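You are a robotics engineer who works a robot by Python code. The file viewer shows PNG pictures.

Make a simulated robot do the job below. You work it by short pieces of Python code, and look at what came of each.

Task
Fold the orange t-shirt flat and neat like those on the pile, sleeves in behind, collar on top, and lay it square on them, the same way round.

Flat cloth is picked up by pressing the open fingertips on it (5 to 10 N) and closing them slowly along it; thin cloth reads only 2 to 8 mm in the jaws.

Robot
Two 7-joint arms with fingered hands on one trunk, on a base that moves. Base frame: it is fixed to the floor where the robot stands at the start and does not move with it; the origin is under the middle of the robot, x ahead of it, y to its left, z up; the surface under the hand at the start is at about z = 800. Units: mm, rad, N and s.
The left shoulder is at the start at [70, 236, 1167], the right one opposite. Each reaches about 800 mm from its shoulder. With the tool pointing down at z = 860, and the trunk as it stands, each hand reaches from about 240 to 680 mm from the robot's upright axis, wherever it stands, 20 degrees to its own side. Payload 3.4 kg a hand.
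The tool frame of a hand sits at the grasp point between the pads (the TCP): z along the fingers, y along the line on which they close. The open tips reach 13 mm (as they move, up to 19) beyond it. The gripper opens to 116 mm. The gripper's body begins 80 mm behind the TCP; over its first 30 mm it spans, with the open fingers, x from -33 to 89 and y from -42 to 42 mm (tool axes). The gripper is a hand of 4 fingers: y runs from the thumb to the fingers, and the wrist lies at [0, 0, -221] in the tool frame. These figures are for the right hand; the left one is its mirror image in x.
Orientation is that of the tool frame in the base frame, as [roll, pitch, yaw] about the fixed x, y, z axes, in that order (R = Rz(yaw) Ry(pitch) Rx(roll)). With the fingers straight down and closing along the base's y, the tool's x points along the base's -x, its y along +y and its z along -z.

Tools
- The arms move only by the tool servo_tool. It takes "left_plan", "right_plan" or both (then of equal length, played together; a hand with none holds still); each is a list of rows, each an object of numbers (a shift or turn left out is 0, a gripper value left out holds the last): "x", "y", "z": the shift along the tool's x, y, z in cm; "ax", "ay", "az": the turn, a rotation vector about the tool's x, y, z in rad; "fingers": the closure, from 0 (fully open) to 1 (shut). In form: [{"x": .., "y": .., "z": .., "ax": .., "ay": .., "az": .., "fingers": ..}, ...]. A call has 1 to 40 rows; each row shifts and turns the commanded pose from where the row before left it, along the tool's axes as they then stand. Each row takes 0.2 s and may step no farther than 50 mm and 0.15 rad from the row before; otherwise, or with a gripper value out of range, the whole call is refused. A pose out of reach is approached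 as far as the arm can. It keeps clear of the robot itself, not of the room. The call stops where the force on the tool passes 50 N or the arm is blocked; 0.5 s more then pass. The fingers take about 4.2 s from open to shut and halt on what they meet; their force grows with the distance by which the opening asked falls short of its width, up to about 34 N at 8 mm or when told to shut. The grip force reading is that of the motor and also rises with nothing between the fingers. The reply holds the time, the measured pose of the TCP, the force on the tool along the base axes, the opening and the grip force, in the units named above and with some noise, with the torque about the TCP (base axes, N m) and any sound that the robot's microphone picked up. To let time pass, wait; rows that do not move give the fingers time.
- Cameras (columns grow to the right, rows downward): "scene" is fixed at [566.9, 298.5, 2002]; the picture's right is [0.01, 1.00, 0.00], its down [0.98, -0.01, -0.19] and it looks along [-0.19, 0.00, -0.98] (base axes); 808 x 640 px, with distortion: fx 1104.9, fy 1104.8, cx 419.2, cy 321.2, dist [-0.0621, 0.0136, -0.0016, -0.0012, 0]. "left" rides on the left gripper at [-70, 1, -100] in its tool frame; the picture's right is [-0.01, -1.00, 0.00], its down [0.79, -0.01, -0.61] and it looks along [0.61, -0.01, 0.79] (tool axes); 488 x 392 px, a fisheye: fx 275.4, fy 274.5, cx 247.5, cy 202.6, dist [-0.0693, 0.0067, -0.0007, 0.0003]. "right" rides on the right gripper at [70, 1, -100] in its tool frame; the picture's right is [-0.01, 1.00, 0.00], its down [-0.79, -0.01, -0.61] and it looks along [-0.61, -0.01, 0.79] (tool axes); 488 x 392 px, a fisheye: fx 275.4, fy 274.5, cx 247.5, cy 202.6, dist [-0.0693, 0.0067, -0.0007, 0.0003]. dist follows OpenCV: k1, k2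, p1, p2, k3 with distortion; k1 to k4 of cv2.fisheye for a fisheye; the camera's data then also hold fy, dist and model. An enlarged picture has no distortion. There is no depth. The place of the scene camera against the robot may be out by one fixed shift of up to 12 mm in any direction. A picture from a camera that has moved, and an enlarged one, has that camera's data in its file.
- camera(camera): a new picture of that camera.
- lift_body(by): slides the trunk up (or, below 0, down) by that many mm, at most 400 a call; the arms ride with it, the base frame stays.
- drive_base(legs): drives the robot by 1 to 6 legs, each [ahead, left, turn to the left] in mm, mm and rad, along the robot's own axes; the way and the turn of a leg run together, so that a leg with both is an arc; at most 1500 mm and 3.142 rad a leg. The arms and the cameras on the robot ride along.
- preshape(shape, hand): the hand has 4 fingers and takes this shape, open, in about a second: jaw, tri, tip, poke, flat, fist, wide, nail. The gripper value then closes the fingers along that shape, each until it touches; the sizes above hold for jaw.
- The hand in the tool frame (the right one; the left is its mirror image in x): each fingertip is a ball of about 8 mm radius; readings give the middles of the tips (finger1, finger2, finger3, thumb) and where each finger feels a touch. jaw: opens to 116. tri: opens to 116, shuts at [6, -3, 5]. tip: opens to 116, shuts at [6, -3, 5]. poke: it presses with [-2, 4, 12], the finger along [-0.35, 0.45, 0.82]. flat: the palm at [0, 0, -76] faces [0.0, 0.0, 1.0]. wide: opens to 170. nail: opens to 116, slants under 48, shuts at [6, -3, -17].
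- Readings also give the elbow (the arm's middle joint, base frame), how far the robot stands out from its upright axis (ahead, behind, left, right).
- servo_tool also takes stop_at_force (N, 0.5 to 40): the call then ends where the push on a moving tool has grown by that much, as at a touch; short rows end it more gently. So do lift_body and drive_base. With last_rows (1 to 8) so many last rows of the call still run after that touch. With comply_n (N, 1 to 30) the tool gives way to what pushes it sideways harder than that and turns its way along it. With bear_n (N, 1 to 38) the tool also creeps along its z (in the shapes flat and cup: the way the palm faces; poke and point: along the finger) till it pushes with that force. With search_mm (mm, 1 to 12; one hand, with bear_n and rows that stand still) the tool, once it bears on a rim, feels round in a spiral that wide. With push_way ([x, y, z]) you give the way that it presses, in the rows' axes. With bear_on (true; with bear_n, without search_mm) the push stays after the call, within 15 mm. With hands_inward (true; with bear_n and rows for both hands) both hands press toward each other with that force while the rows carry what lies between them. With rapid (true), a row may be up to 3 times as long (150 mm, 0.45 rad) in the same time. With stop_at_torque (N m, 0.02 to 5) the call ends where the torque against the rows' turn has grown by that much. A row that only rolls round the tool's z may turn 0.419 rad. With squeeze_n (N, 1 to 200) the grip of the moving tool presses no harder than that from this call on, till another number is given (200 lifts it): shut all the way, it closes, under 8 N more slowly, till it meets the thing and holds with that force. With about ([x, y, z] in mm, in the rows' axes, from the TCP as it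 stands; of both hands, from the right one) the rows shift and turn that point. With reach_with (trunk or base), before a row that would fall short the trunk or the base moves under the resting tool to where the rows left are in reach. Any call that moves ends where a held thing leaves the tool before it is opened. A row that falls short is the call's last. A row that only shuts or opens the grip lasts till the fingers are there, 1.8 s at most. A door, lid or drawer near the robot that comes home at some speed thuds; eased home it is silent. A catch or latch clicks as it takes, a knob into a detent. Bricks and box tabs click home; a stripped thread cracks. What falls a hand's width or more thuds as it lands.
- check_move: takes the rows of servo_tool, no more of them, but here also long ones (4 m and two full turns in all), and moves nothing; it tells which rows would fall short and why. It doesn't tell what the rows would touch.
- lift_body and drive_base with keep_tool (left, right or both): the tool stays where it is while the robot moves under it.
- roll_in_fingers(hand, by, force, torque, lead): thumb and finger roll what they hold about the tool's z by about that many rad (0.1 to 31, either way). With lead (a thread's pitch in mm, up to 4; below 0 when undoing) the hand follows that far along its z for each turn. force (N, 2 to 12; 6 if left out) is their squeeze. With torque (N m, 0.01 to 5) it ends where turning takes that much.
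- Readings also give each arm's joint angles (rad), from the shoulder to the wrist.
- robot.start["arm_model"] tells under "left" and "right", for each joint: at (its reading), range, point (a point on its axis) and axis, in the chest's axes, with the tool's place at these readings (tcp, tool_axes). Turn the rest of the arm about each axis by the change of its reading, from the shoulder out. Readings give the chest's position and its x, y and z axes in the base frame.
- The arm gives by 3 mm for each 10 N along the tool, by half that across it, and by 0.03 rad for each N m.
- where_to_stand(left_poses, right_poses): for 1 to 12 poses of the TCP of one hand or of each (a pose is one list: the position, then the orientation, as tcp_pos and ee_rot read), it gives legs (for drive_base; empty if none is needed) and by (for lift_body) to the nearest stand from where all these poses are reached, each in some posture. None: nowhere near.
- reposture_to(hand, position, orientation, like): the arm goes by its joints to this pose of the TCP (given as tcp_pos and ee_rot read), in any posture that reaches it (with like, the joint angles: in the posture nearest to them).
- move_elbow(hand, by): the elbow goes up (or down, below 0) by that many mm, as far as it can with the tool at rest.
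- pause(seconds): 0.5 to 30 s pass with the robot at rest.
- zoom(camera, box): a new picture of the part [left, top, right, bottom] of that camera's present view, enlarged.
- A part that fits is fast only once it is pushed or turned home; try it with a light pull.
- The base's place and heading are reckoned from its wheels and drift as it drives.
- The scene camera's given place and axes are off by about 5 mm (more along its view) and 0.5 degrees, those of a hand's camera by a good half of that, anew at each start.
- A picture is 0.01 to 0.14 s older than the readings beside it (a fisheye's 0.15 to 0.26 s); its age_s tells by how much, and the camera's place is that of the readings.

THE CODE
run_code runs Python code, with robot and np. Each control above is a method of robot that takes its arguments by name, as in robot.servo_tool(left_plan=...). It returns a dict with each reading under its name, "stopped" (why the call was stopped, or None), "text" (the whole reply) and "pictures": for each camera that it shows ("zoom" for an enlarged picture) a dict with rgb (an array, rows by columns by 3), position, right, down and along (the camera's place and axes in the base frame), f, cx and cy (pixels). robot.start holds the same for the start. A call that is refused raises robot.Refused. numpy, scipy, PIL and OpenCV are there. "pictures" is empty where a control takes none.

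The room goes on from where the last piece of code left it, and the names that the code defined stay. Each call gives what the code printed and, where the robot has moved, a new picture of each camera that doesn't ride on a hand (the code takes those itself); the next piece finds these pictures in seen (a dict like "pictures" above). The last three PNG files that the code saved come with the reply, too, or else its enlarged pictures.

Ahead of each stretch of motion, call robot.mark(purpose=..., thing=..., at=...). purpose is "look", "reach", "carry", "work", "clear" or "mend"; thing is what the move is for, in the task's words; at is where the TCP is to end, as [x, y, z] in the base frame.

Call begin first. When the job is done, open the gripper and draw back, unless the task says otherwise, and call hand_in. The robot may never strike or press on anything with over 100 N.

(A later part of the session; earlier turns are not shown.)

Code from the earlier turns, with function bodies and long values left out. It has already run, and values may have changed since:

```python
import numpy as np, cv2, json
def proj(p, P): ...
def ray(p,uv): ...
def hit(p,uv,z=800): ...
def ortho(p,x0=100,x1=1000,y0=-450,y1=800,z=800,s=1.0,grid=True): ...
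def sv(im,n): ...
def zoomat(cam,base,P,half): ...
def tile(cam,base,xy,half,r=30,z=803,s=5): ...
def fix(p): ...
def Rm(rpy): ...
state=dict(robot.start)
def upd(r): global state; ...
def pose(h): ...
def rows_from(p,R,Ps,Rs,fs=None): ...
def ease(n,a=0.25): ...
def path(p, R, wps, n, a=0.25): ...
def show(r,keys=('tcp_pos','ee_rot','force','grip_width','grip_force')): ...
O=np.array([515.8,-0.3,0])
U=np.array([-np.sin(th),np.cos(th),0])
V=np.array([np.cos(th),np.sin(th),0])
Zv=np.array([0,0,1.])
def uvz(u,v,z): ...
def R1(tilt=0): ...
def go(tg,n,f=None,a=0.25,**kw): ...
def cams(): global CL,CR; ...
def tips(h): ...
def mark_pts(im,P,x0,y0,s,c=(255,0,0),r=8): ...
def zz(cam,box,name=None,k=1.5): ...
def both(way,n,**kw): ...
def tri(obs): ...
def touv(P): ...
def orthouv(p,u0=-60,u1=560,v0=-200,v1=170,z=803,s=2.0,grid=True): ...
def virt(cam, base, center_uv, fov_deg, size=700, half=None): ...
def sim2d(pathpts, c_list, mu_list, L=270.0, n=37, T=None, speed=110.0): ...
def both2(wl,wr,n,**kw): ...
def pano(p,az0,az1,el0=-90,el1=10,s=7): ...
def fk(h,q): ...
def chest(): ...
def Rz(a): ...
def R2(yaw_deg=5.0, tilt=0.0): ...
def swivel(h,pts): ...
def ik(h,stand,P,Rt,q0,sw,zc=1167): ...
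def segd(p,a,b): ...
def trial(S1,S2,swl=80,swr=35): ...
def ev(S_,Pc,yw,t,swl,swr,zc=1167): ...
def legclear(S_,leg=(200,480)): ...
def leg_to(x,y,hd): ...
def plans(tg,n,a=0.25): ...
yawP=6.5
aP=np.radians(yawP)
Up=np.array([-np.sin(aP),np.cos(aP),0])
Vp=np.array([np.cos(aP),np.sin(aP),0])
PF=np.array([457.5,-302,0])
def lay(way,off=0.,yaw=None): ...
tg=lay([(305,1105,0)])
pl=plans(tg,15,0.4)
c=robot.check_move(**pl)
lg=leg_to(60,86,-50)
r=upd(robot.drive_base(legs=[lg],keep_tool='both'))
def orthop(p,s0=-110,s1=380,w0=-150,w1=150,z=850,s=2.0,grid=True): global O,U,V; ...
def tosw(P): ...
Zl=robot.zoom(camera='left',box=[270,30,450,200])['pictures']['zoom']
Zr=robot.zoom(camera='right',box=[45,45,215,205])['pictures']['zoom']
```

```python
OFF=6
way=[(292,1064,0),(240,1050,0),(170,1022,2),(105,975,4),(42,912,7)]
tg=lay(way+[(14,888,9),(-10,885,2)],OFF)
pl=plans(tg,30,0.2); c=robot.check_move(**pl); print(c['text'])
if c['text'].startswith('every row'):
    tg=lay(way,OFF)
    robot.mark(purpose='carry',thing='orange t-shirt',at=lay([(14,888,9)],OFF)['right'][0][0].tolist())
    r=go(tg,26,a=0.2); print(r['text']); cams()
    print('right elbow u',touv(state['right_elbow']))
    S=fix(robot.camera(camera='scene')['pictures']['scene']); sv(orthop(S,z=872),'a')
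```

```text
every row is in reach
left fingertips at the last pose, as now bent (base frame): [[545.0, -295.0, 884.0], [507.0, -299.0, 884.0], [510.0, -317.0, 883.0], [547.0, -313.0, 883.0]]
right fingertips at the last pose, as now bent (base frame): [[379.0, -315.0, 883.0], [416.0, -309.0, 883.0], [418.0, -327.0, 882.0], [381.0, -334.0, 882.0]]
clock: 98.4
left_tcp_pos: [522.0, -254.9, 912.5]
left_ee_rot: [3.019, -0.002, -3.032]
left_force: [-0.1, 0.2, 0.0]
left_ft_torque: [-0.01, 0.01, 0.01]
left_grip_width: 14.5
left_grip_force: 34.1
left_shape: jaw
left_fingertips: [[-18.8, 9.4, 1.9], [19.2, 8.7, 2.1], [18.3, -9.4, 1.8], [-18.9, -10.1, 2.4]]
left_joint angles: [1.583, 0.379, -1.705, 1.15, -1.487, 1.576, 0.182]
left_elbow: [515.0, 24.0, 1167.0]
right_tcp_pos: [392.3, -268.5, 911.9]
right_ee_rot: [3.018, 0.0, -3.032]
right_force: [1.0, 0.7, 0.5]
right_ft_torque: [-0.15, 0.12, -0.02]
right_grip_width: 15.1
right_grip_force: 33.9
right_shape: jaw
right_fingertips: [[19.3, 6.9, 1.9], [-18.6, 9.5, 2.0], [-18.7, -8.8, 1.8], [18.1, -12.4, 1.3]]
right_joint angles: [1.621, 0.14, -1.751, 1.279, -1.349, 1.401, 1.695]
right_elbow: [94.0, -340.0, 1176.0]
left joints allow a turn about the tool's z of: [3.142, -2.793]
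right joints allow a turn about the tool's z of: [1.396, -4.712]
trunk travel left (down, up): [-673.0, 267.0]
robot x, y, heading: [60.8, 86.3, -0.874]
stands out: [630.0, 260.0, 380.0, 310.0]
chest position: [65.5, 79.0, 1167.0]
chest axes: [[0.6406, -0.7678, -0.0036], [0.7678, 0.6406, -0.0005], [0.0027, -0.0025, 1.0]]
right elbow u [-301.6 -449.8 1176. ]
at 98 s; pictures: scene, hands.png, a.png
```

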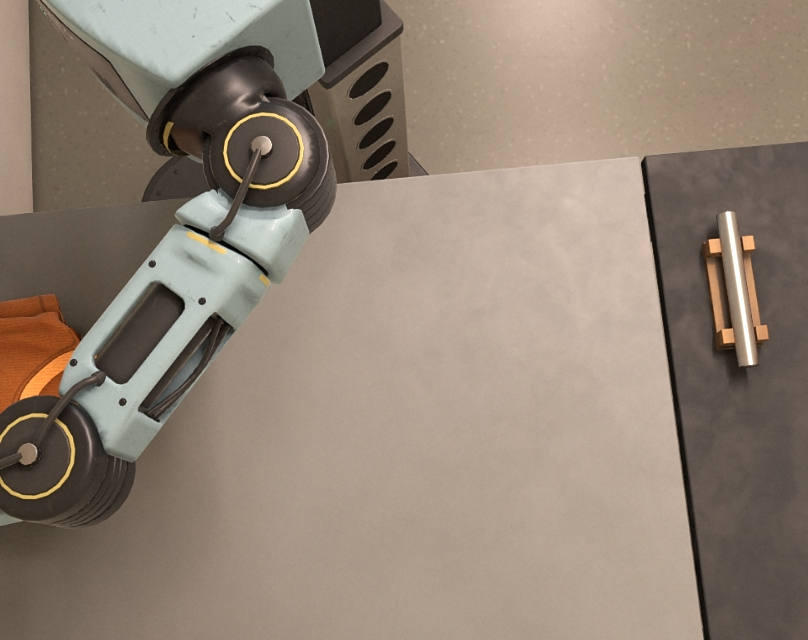

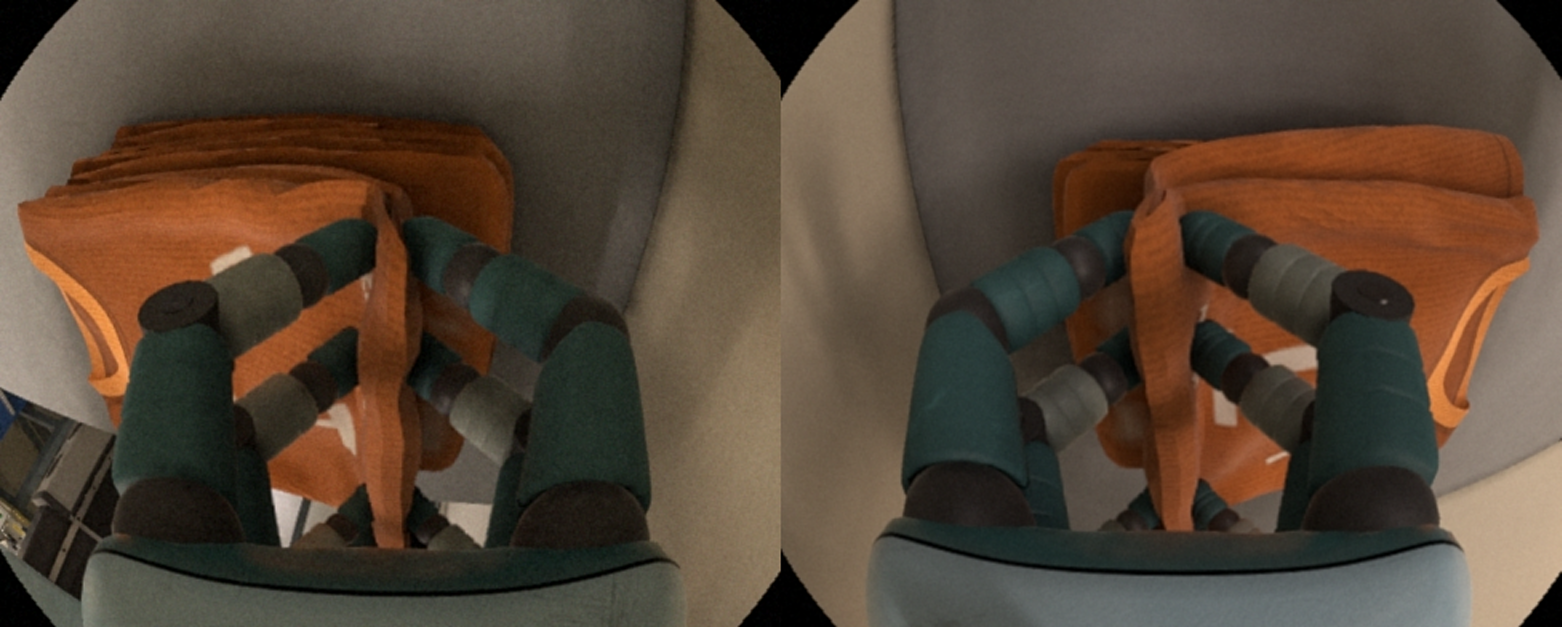

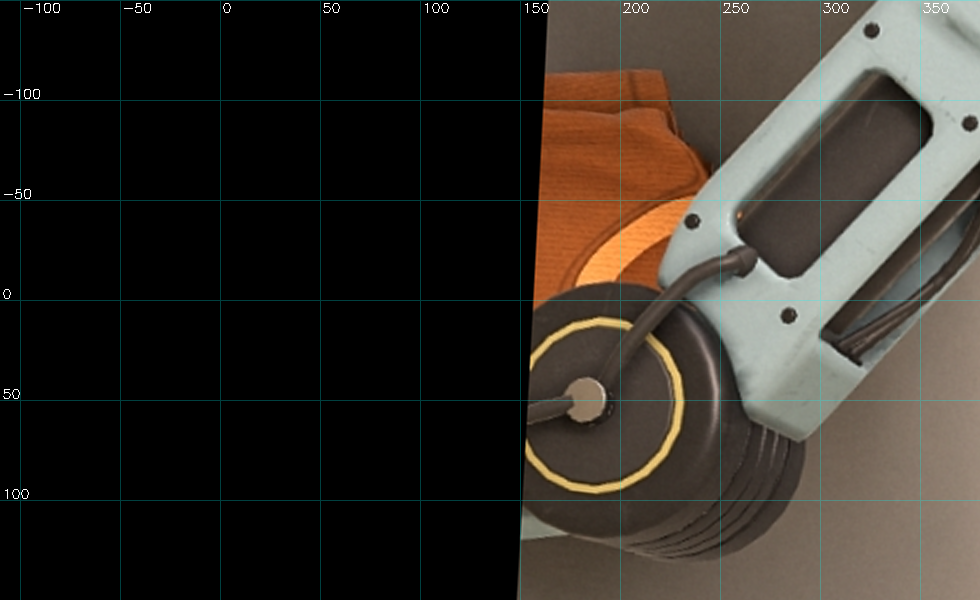

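```python
def L_(x,y): return (x/1.6,y/1.6)
def R_(x,y): return ((x-781)/1.6,y/1.6)
for h in('left','right'): print(h,tosw(pose(h)[0]))
print('hem near corner',tosw(tri([(CR,R_(1514,137)),(S,(54,294))])[0]),tri([(CR,R_(1514,137)),(S,(54,294))])[1])
print('near collar base',tosw(tri([(CR,R_(1529,258)),(CL,L_(100,392))])[0]))
sv(np.vstack([orthop(CR,-40,290,-150,-40,z=862,s=3.5),orthop(CL,-40,290,40,150,z=862,s=3.5)]),'a')
a=virt('left',CL,(110,125),50,750); b=virt('right',CR,(380,115),50,750); sv(np.hstack([a,b]),'b')
```

```text
left [ 39.5  69.4 912.5]
right [ 40.7 -61.  911.9]
hem near corner [ 216.7 -116.6  860.9] [0.8, 0.8]
near collar base [250.9 -49.3 870.7]
at 98 s; pictures: a.png, b.png
```

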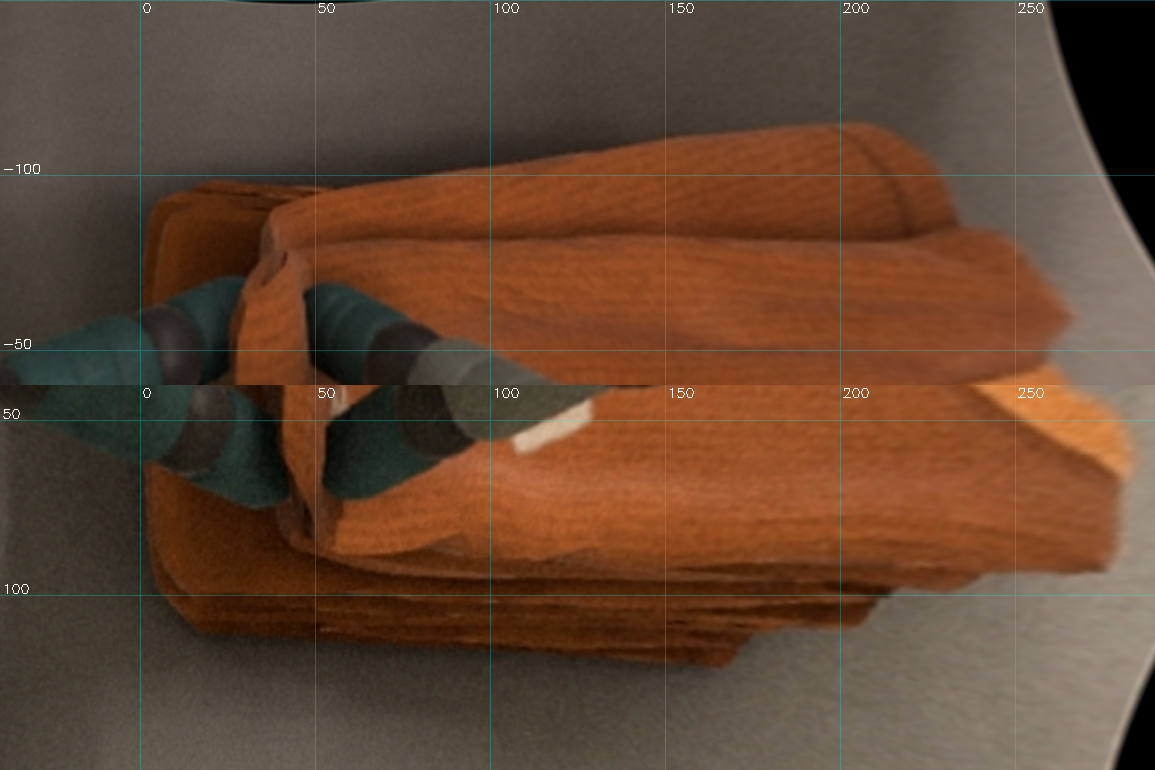

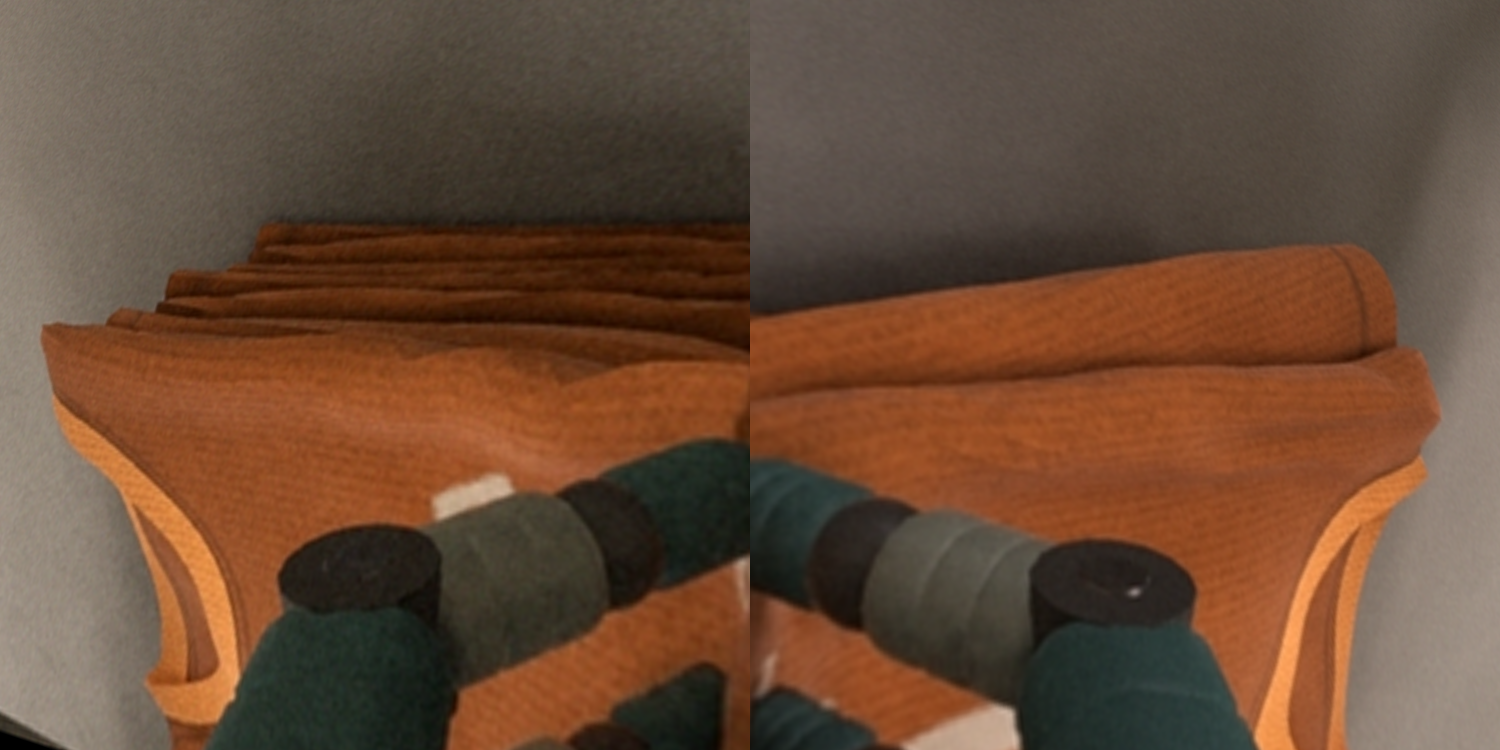

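```python
bx,by,hd=state['robot x, y, heading']; S_=(bx+3,by-5,np.degrees(hd))
for h in('left','right'):
    q=np.array(state[h+'_joint angles']); sw=np.degrees(swivel(h,fk(h,q)[2])); print(h,'swivel',round(sw))
    for w in [(42,912,7),(14,890,9),(0,890,4),(-10,890,0),(10,940,0)]:
        P,Rt=lay([w],OFF)[h][0]; qq,e,pts,s=ik(h,S_,P,Rt,q,sw)
        print('  ',w,round(e,1),'elbow u',touv(pts[3])[0],'wrist u',touv(pts[5])[0],'j4',round(qq[3],2))
print('wall foot',touv(hit(CL,[L_(686,20),L_(660,200),L_(630,300)],799))[:,0],touv(hit(CR,[R_(896,30),R_(905,150),R_(935,285)],799))[:,0])
```

```text
left swivel 83
   (42, 912, 7) 0.0 elbow u 23.9 wrist u -278.6 j4 1.14
   (14, 890, 9) 0.0 elbow u -13.0 wrist u -314.2 j4 0.81
   (0, 890, 4) 0.0 elbow u -7.3 wrist u -309.0 j4 0.87
   (-10, 890, 0) 0.0 elbow u -1.7 wrist u -303.6 j4 0.92
   (10, 940, 0) 0.0 elbow u 20.5 wrist u -283.6 j4 1.11
right swivel 80
   (42, 912, 7) 0.0 elbow u -300.6 wrist u -282.0 j4 1.25
   (14, 890, 9) 0.0 elbow u -299.0 wrist u -317.6 j4 1.12
   (0, 890, 4) 0.0 elbow u -299.4 wrist u -312.4 j4 1.14
   (-10, 890, 0) 0.0 elbow u -299.6 wrist u -307.0 j4 1.16
   (10, 940, 0) 0.0 elbow u -301.0 wrist u -287.0 j4 1.25
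wall foot [-384.7 -386.  -386.6] [-385.6 -386.8 -387.5]
at 98 s; pictures: none, as the robot has not moved
```

```python
OFF=8
tg=lay([(24,895,7),(13,890,7)],OFF)
robot.mark(purpose='carry',thing='orange t-shirt',at=tg['right'][-1][0].tolist())
r=go(tg,6,a=0.3); show(r); cams()
for h in('left','right'): print(h,tosw(pose(h)[0]))
print('right elbow u',touv(state['right_elbow']))
S=fix(robot.camera(camera='scene')['pictures']['scene']); sv(orthop(S,z=872),'a')
a=virt('left',CL,(250,130),45,750); b=virt('right',CR,(238,130),45,750); sv(np.hstack([a,b]),'b')
```

```text
t 100.1 stopped None
left {'tcp_pos': [528.4, -280.2, 889.9], 'ee_rot': [3.018, 0.005, -3.023], 'force': [0.1, 1.1, 0.6], 'grip_width': 14.5, 'grip_force': 34.0}
right {'tcp_pos': [399.4, -295.8, 890.5], 'ee_rot': [3.016, -0.002, -3.025], 'force': [0.7, 0.9, 0.9], 'grip_width': 15.1, 'grip_force': 33.9}
left [ 13.6  72.9 889.9]
right [ 12.7 -57.  890.5]
right elbow u [-298.2 -443.5 1163. ]
at 102 s; pictures: scene, hands.png, a.png, b.png
```

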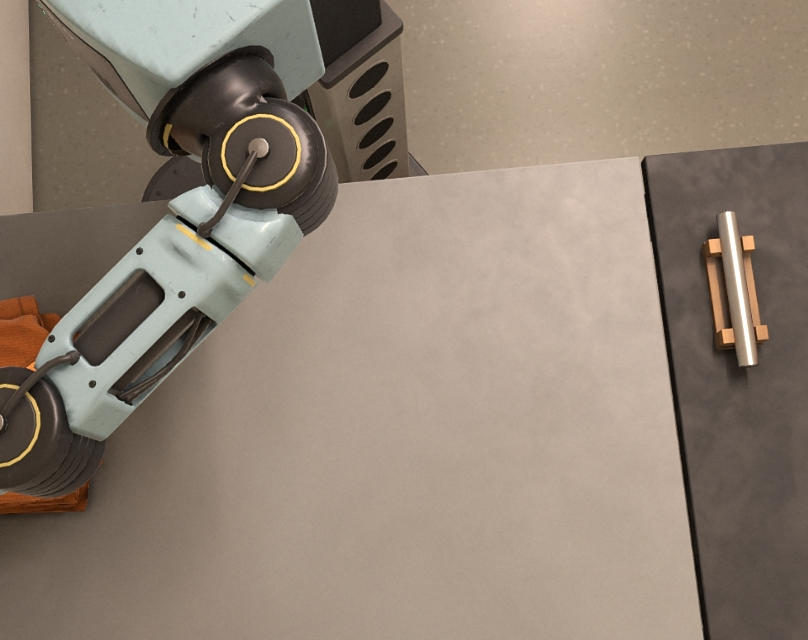

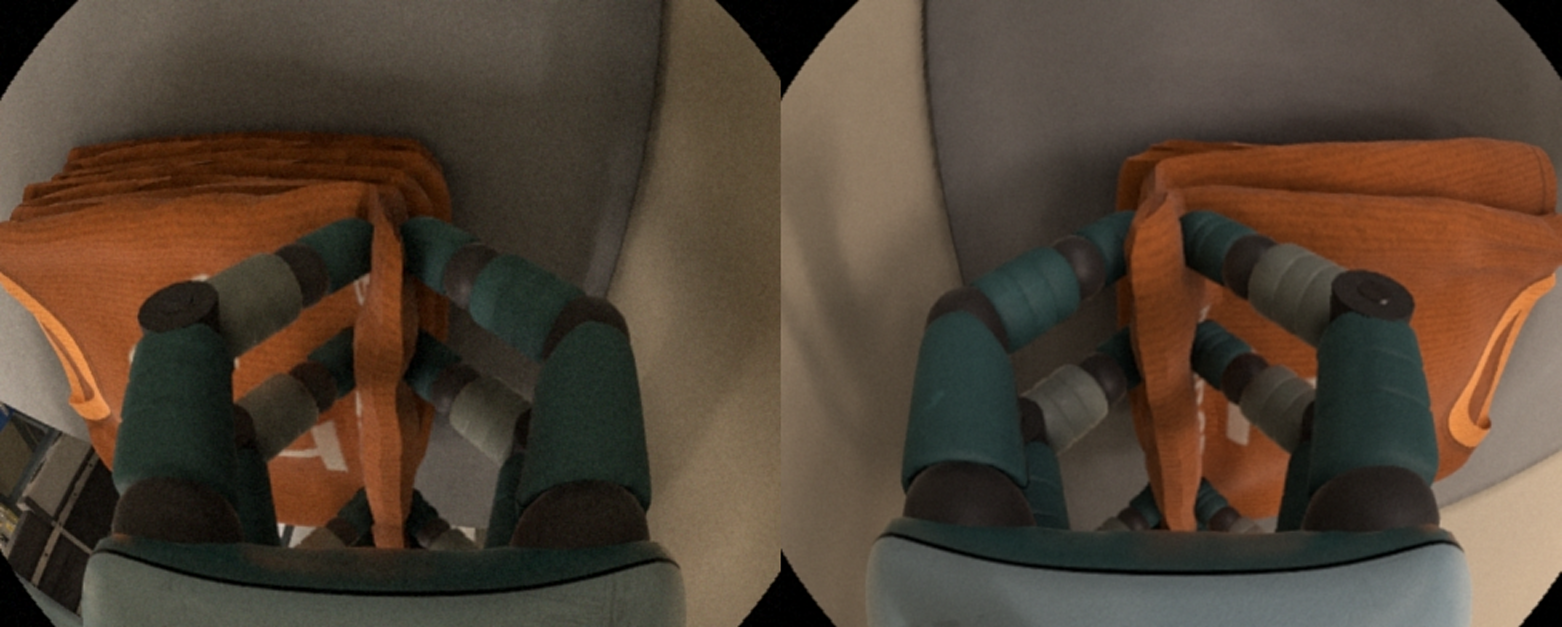

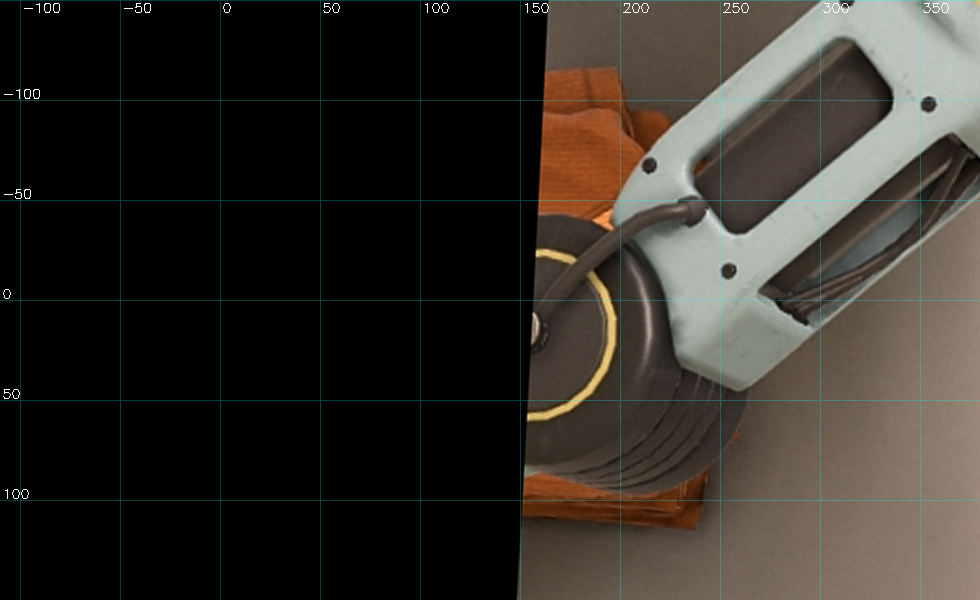

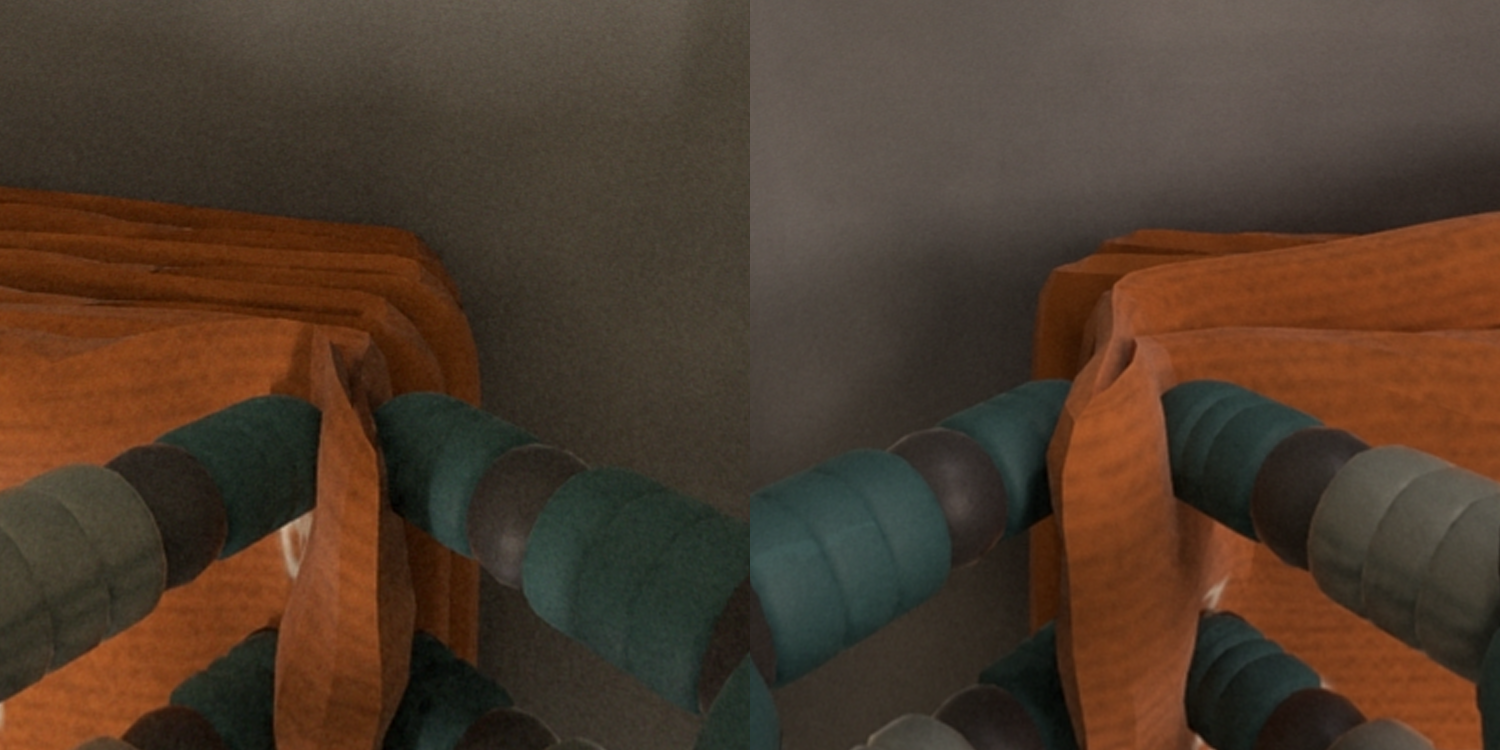

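```python
robot.mark(purpose='clear',thing='orange t-shirt',at=lay([(20,950,0)],OFF)['right'][0][0].tolist())
W=[(13,890.5,7,0.8),(12,891,7,0.74),(10,892,7,0.66),(8,893,6,0.62),(6,894,5,0.62),(5,895,4,0.62),(5,897,4,0.62),(5,904,3,0.62),(7,916,2,0.62),(11,931,1,0.62),(16,944,0,0.62),(20,950,0,0.62)]
tg=lay([w[:3] for w in W],OFF); pl={}
for h in tg:
    p,R=pose(h); pl[h+'_plan']=rows_from(p,R,[t[0] for t in tg[h]],[t[1] for t in tg[h]],[w[3] for w in W])
c=robot.check_move(**pl); print(c['text'])
if c['text'].startswith('every row'):
    r=upd(robot.servo_tool(**pl)); show(r); cams()
    a=virt('left',CL,(235,130),50,750); b=virt('right',CR,(255,130),50,750); sv(np.hstack([a,b]),'b')
```

```text
every row is in reach
left fingertips at the last pose, as now bent (base frame): [[546.0, -263.0, 948.0], [508.0, -267.0, 948.0], [510.0, -285.0, 948.0], [548.0, -282.0, 948.0]]
right fingertips at the last pose, as now bent (base frame): [[379.0, -284.0, 947.0], [416.0, -277.0, 947.0], [418.0, -295.0, 947.0], [382.0, -302.0, 947.0]]
t 104.4 stopped None
left {'tcp_pos': [528.3, -274.2, 950.1], 'ee_rot': [-3.136, -0.003, -3.032], 'force': [0.1, -0.2, -0.1], 'grip_width': 43.4, 'grip_force': 0.0}
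right {'tcp_pos': [398.1, -288.6, 949.0], 'ee_rot': [-3.14, 0.004, -3.026], 'force': [0.4, 0.2, 0.0], 'grip_width': 44.4, 'grip_force': 0.2}
at 104 s; pictures: scene, hands.png, b.png
```

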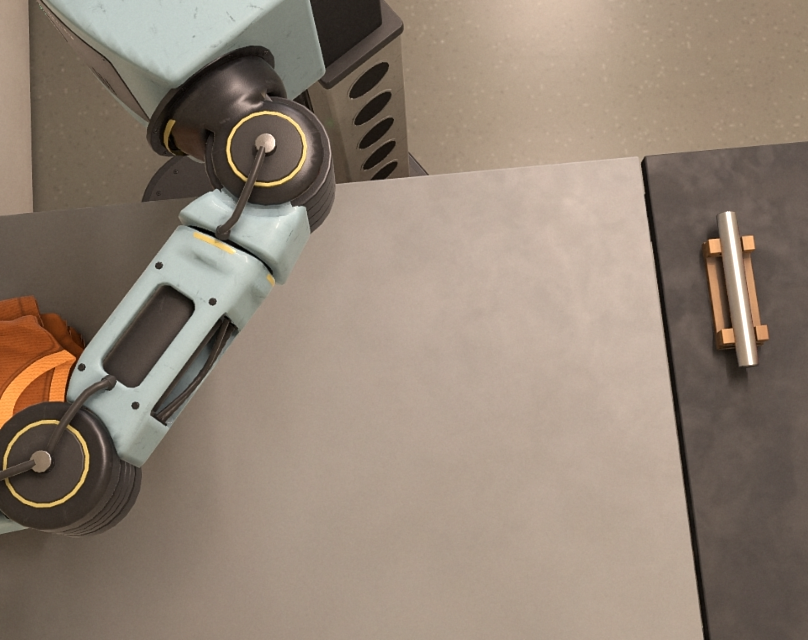

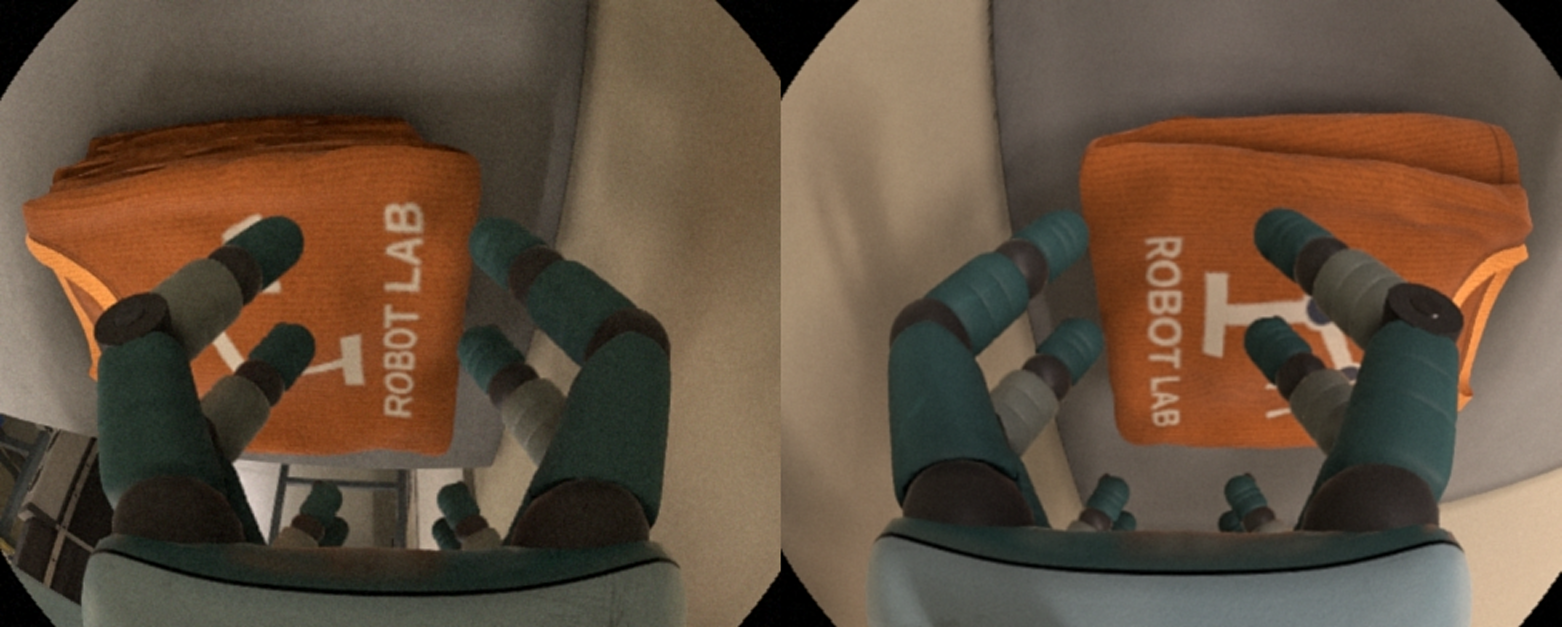

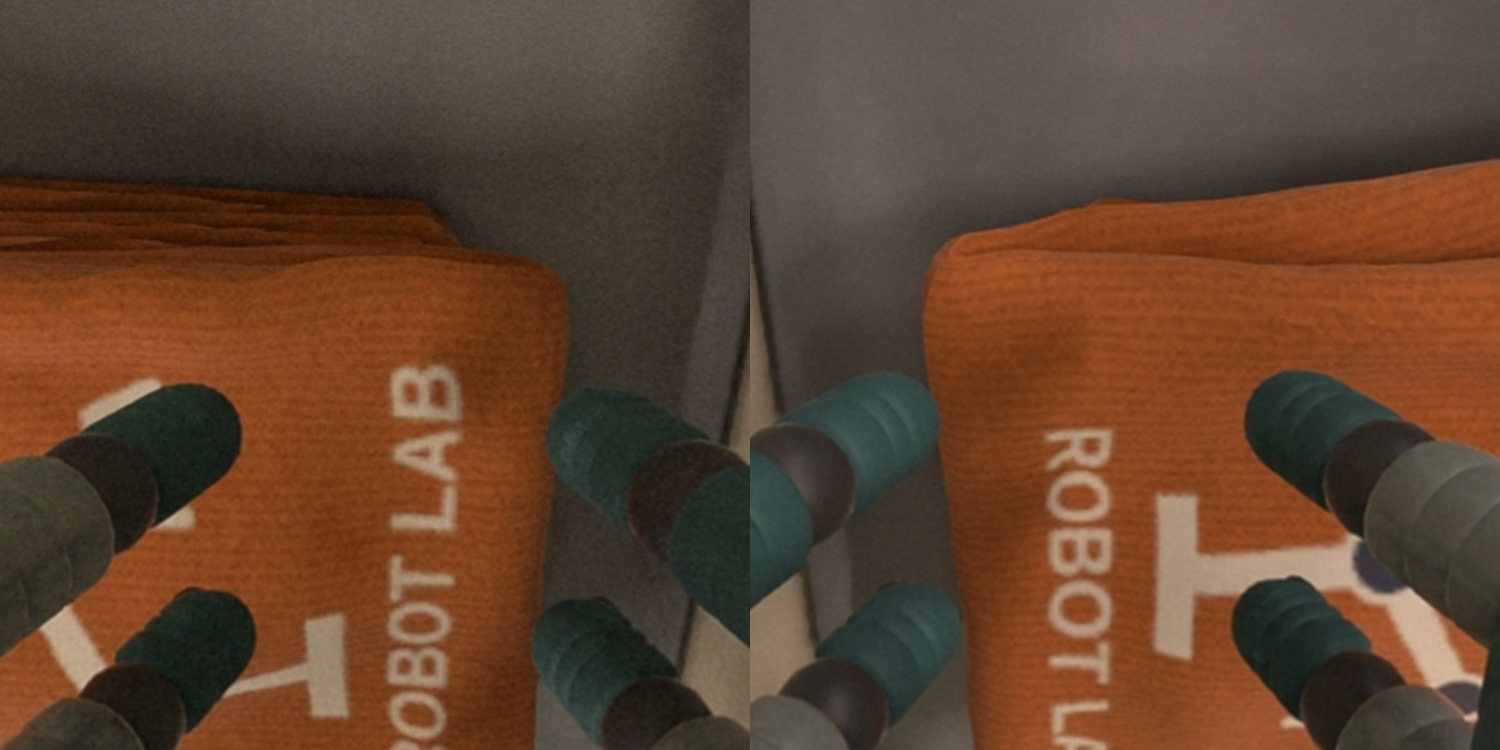

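```python
S=fix(robot.camera(camera='scene')['pictures']['scene'])
for n,l,r_ in (('R of ROBOT',L_(399,416),R_(1163,238)),('B of LAB',L_(404,203),R_(1166,427)),('bar near',L_(355,385),R_(1216,272)),('bar far',L_(351,337),R_(1213,356))):
    X,e=tri([(CL,l),(CR,r_)]); print(n,tosw(X),e)
X,e=tri([(CR,R_(1529,256)),(S,(77,358))]); print('collar near tip',tosw(X),e)
X,e=tri([(CR,R_(1503,125)),(S,(33,296))]); print('hem corner',tosw(X),e)
sv(np.vstack([orthop(CR,-60,290,-140,130,z=876,s=2.4),orthop(CL,-60,290,-140,130,z=876,s=2.4)]),'a')
Za,a=zz('scene',[0,280,130,440],'b',1.2)
```

```text
R of ROBOT [ 14.4 -48.5 886.6] [1.5, 1.5]
B of LAB [ 13.1  76.8 882.3] [1.8, 1.8]
bar near [ 38.  -28.6 881. ] [2.2, 2.2]
bar far [ 37.3  13.  890.1] [1.7, 1.7]
collar near tip [238.4 -43.1 867.5] [1.3, 1.3]
hem corner [ 193.4 -117.4  859. ] [1.0, 1.0]
at 104 s; pictures: a.png, b.png
```

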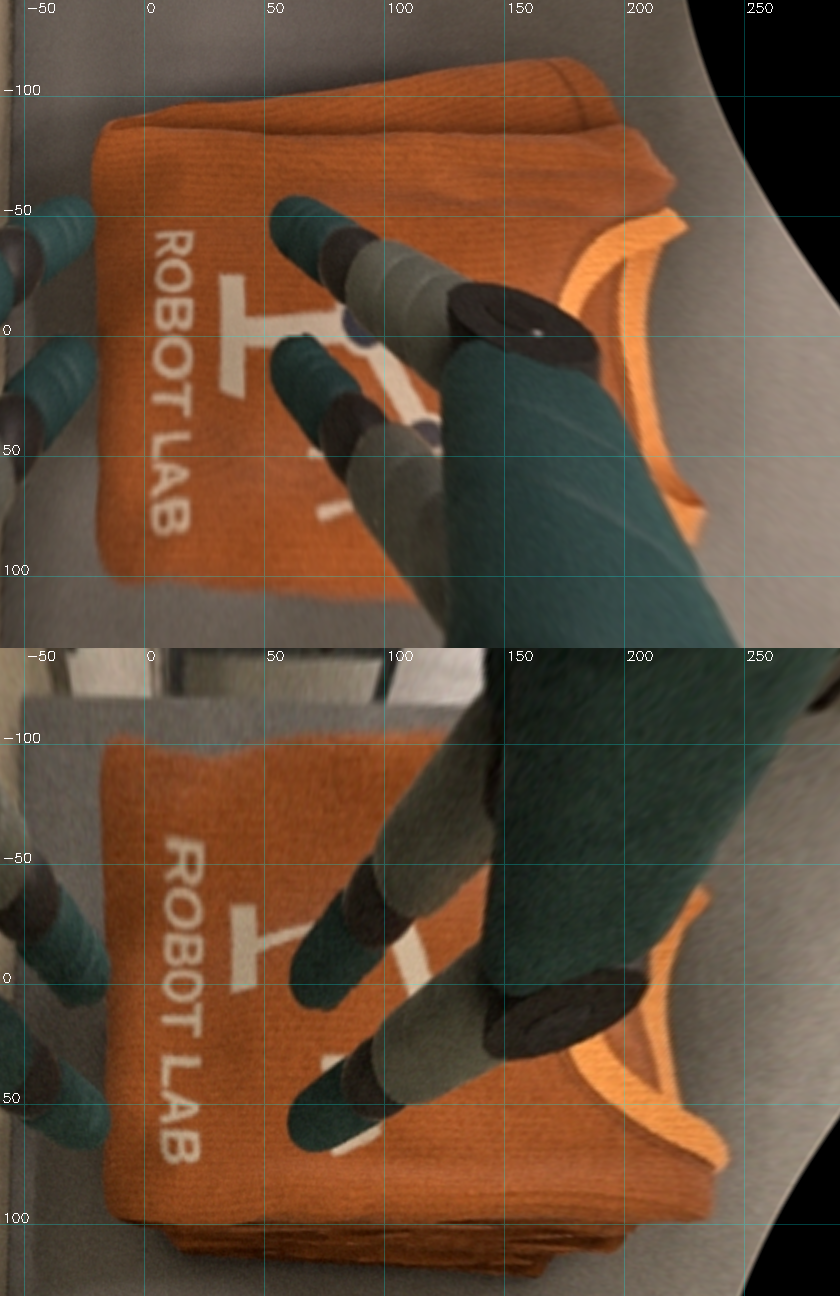

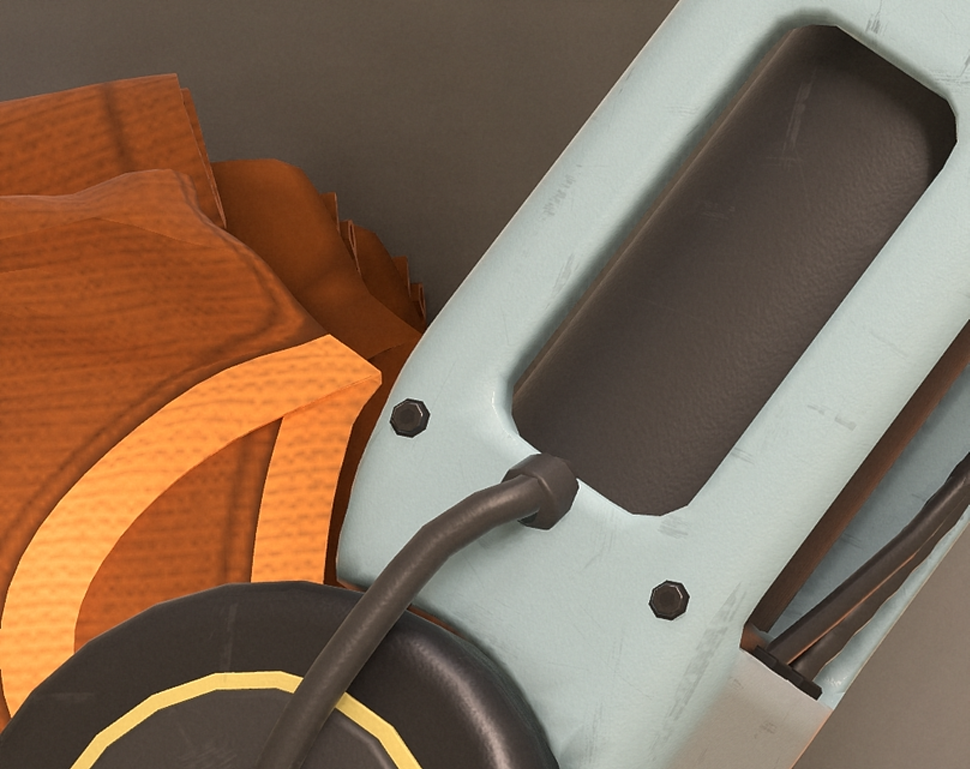

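```python
def lay2(way,half=63):
    out={'left':[],'right':[]}
    for s,w,z,yaw in way:
        Vv=Rz(np.radians(yaw))[:,0]
        for h,sg in(('left',1),('right',-1)): out[h].append((PF+Up*s+Vp*w+Zv*z+Vv*half*sg,R2(yaw,0)))
    return out
tg=lay2([(95,6,930,yawP),(130,5,897,yawP)])
pl=plans(tg,9,0.35); c=robot.check_move(**pl); print(c['text'])
if c['text'].startswith('every row'):
    robot.mark(purpose='reach',thing='orange t-shirt',at=tg['right'][-1][0].tolist())
    r=go(tg,9,a=0.35); show(r)
    robot.mark(purpose='work',thing='orange t-shirt',at=lay2([(142,10,880,yawP)])['right'][0][0].tolist())
    plan=[dict(z=0) for _ in range(10)]
    r=upd(robot.servo_tool(left_plan=plan,right_plan=plan,bear_n=3.5)); show(r); cams()
    for h in('left','right'): print(h,tosw(pose(h)[0]))
    print('right elbow u',touv(state['right_elbow']))
    CR0,CL0=CR,CL
    sv(np.vstack([orthop(CR,-60,290,-140,0,z=864,s=3),orthop(CL,-60,290,0,140,z=868,s=3)]),'a')
```

```text
every row is in reach
left fingertips at the last pose, as now bent (base frame): [[525.0, -133.0, 892.0], [488.0, -137.0, 892.0], [495.0, -197.0, 892.0], [532.0, -192.0, 892.0]]
right fingertips at the last pose, as now bent (base frame): [[363.0, -152.0, 892.0], [401.0, -148.0, 893.0], [408.0, -207.0, 892.0], [370.0, -211.0, 892.0]]
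t 106.5 stopped None
left {'tcp_pos': [509.9, -164.4, 897.5], 'ee_rot': [3.14, -0.002, -3.025], 'force': [0.4, -0.6, 0.1], 'grip_width': 43.4, 'grip_force': 0.2}
right {'tcp_pos': [386.1, -179.3, 897.1], 'ee_rot': [-3.138, -0.007, -3.026], 'force': [0.1, -0.3, 1.0], 'grip_width': 44.4, 'grip_force': 0.1}
t 109.0 stopped None
left {'tcp_pos': [509.7, -163.9, 889.4], 'ee_rot': [3.14, -0.002, -3.025], 'force': [0.4, -0.7, 1.1], 'grip_width': 43.4, 'grip_force': 0.1}
right {'tcp_pos': [386.2, -179.5, 889.9], 'ee_rot': [-3.138, -0.005, -3.026], 'force': [-0.3, 0.5, 1.0], 'grip_width': 44.2, 'grip_force': 0.0}
left [131.3  67.5 889.4]
right [129.8 -57.  889.9]
right elbow u [-280.2 -419.8 1181. ]
at 109 s; pictures: scene, hands.png, a.png
```

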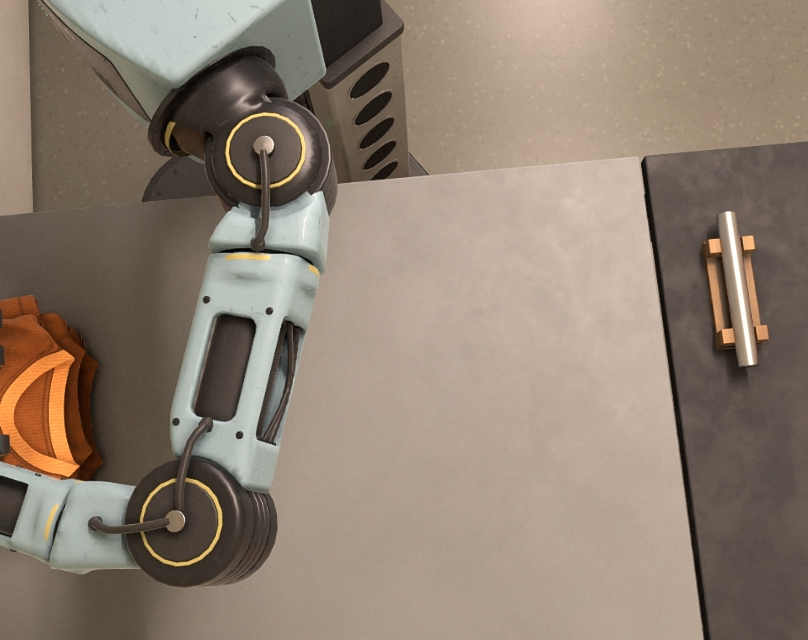

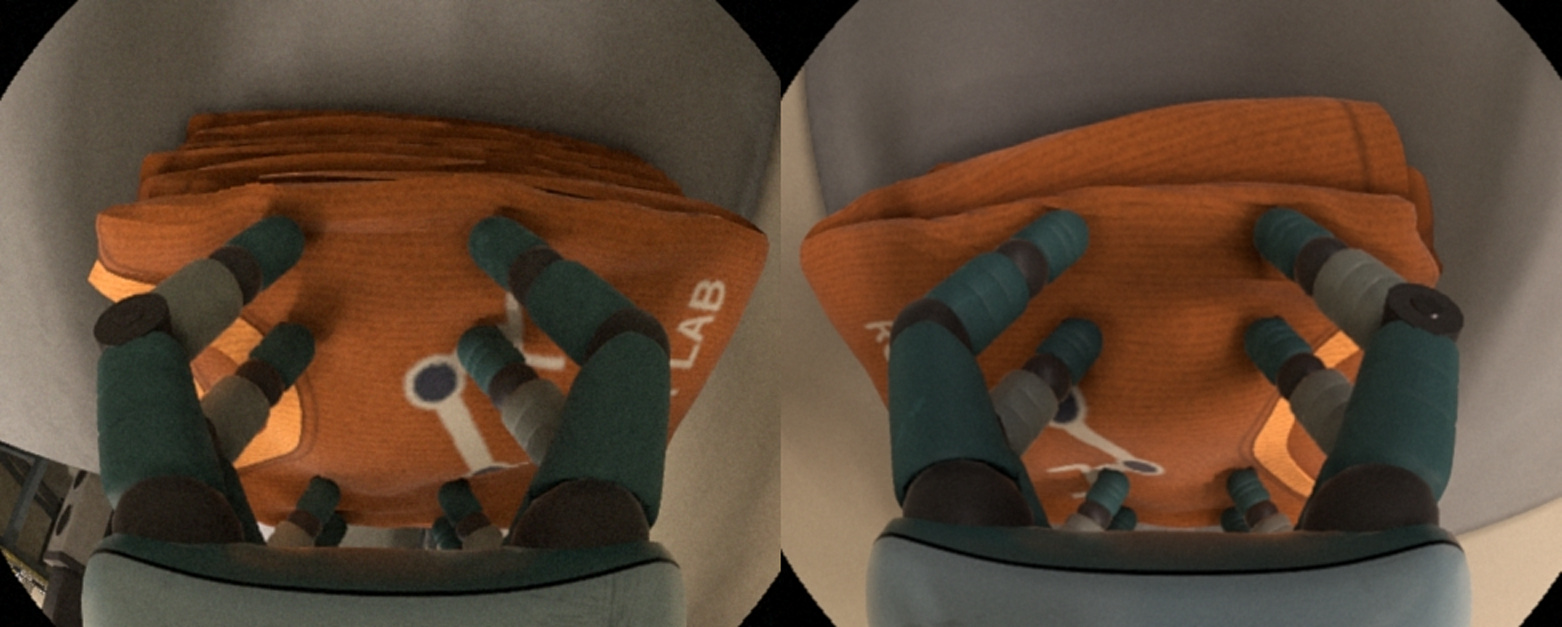

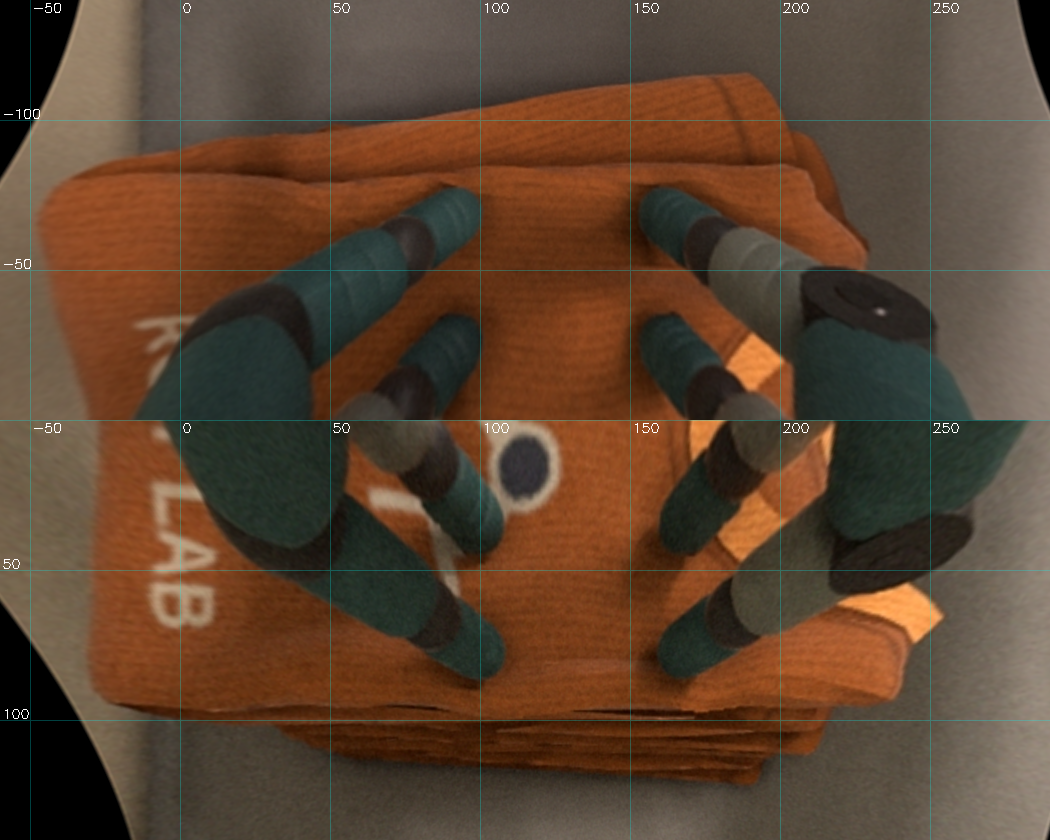

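```python
plan=[dict(z=0.2)]*3+[dict(z=0) for _ in range(7)]
r=upd(robot.servo_tool(left_plan=plan,right_plan=plan,bear_n=4.5)); show(r)
S1p=fix(robot.camera(camera='scene')['pictures']['scene']); Zb0=fix(robot.zoom(camera='scene',box=[0,280,200,520])['pictures']['zoom'])
if min(r['left_force'][2],r['right_force'][2])>=2.8:
    pl={}
    for h in('left','right'):
        p,R=pose(h); d=Up*12+Vp*4
        pl[h+'_plan']=rows_from(p,R,[p+d*s for s in ease(6,0.3)],[R]*6)
    r=upd(robot.servo_tool(**pl,bear_n=4.5)); show(r)
cams()
for h in('left','right'): print(h,tosw(pose(h)[0]))
Zb1=fix(robot.zoom(camera='scene',box=[0,280,200,520])['pictures']['zoom'])
sv(np.hstack([orthop(p,150,290,-135,135,z=864,s=3.4) for p in(Zb0,Zb1)]),'a')
```

```text
t 111.2 stopped None
left {'tcp_pos': [510.1, -164.3, 885.8], 'ee_rot': [3.142, -0.002, -3.025], 'force': [-0.4, 0.0, 4.1], 'grip_width': 44.9, 'grip_force': 0.0}
right {'tcp_pos': [385.6, -178.9, 884.2], 'ee_rot': [-3.136, -0.005, -3.026], 'force': [-0.1, -0.2, 3.8], 'grip_width': 44.4, 'grip_force': 0.0}
t 112.8 stopped None
left {'tcp_pos': [512.2, -152.8, 885.6], 'ee_rot': [-3.14, -0.002, -3.025], 'force': [-1.2, -2.4, 4.3], 'grip_width': 43.8, 'grip_force': 0.0}
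right {'tcp_pos': [387.9, -168.0, 884.0], 'ee_rot': [-3.136, -0.007, -3.025], 'force': [0.2, -1.9, 3.8], 'grip_width': 43.2, 'grip_force': 0.0}
left [142.   71.2 885.6]
right [141. -54. 884.]
at 113 s; pictures: scene, hands.png, a.png
```

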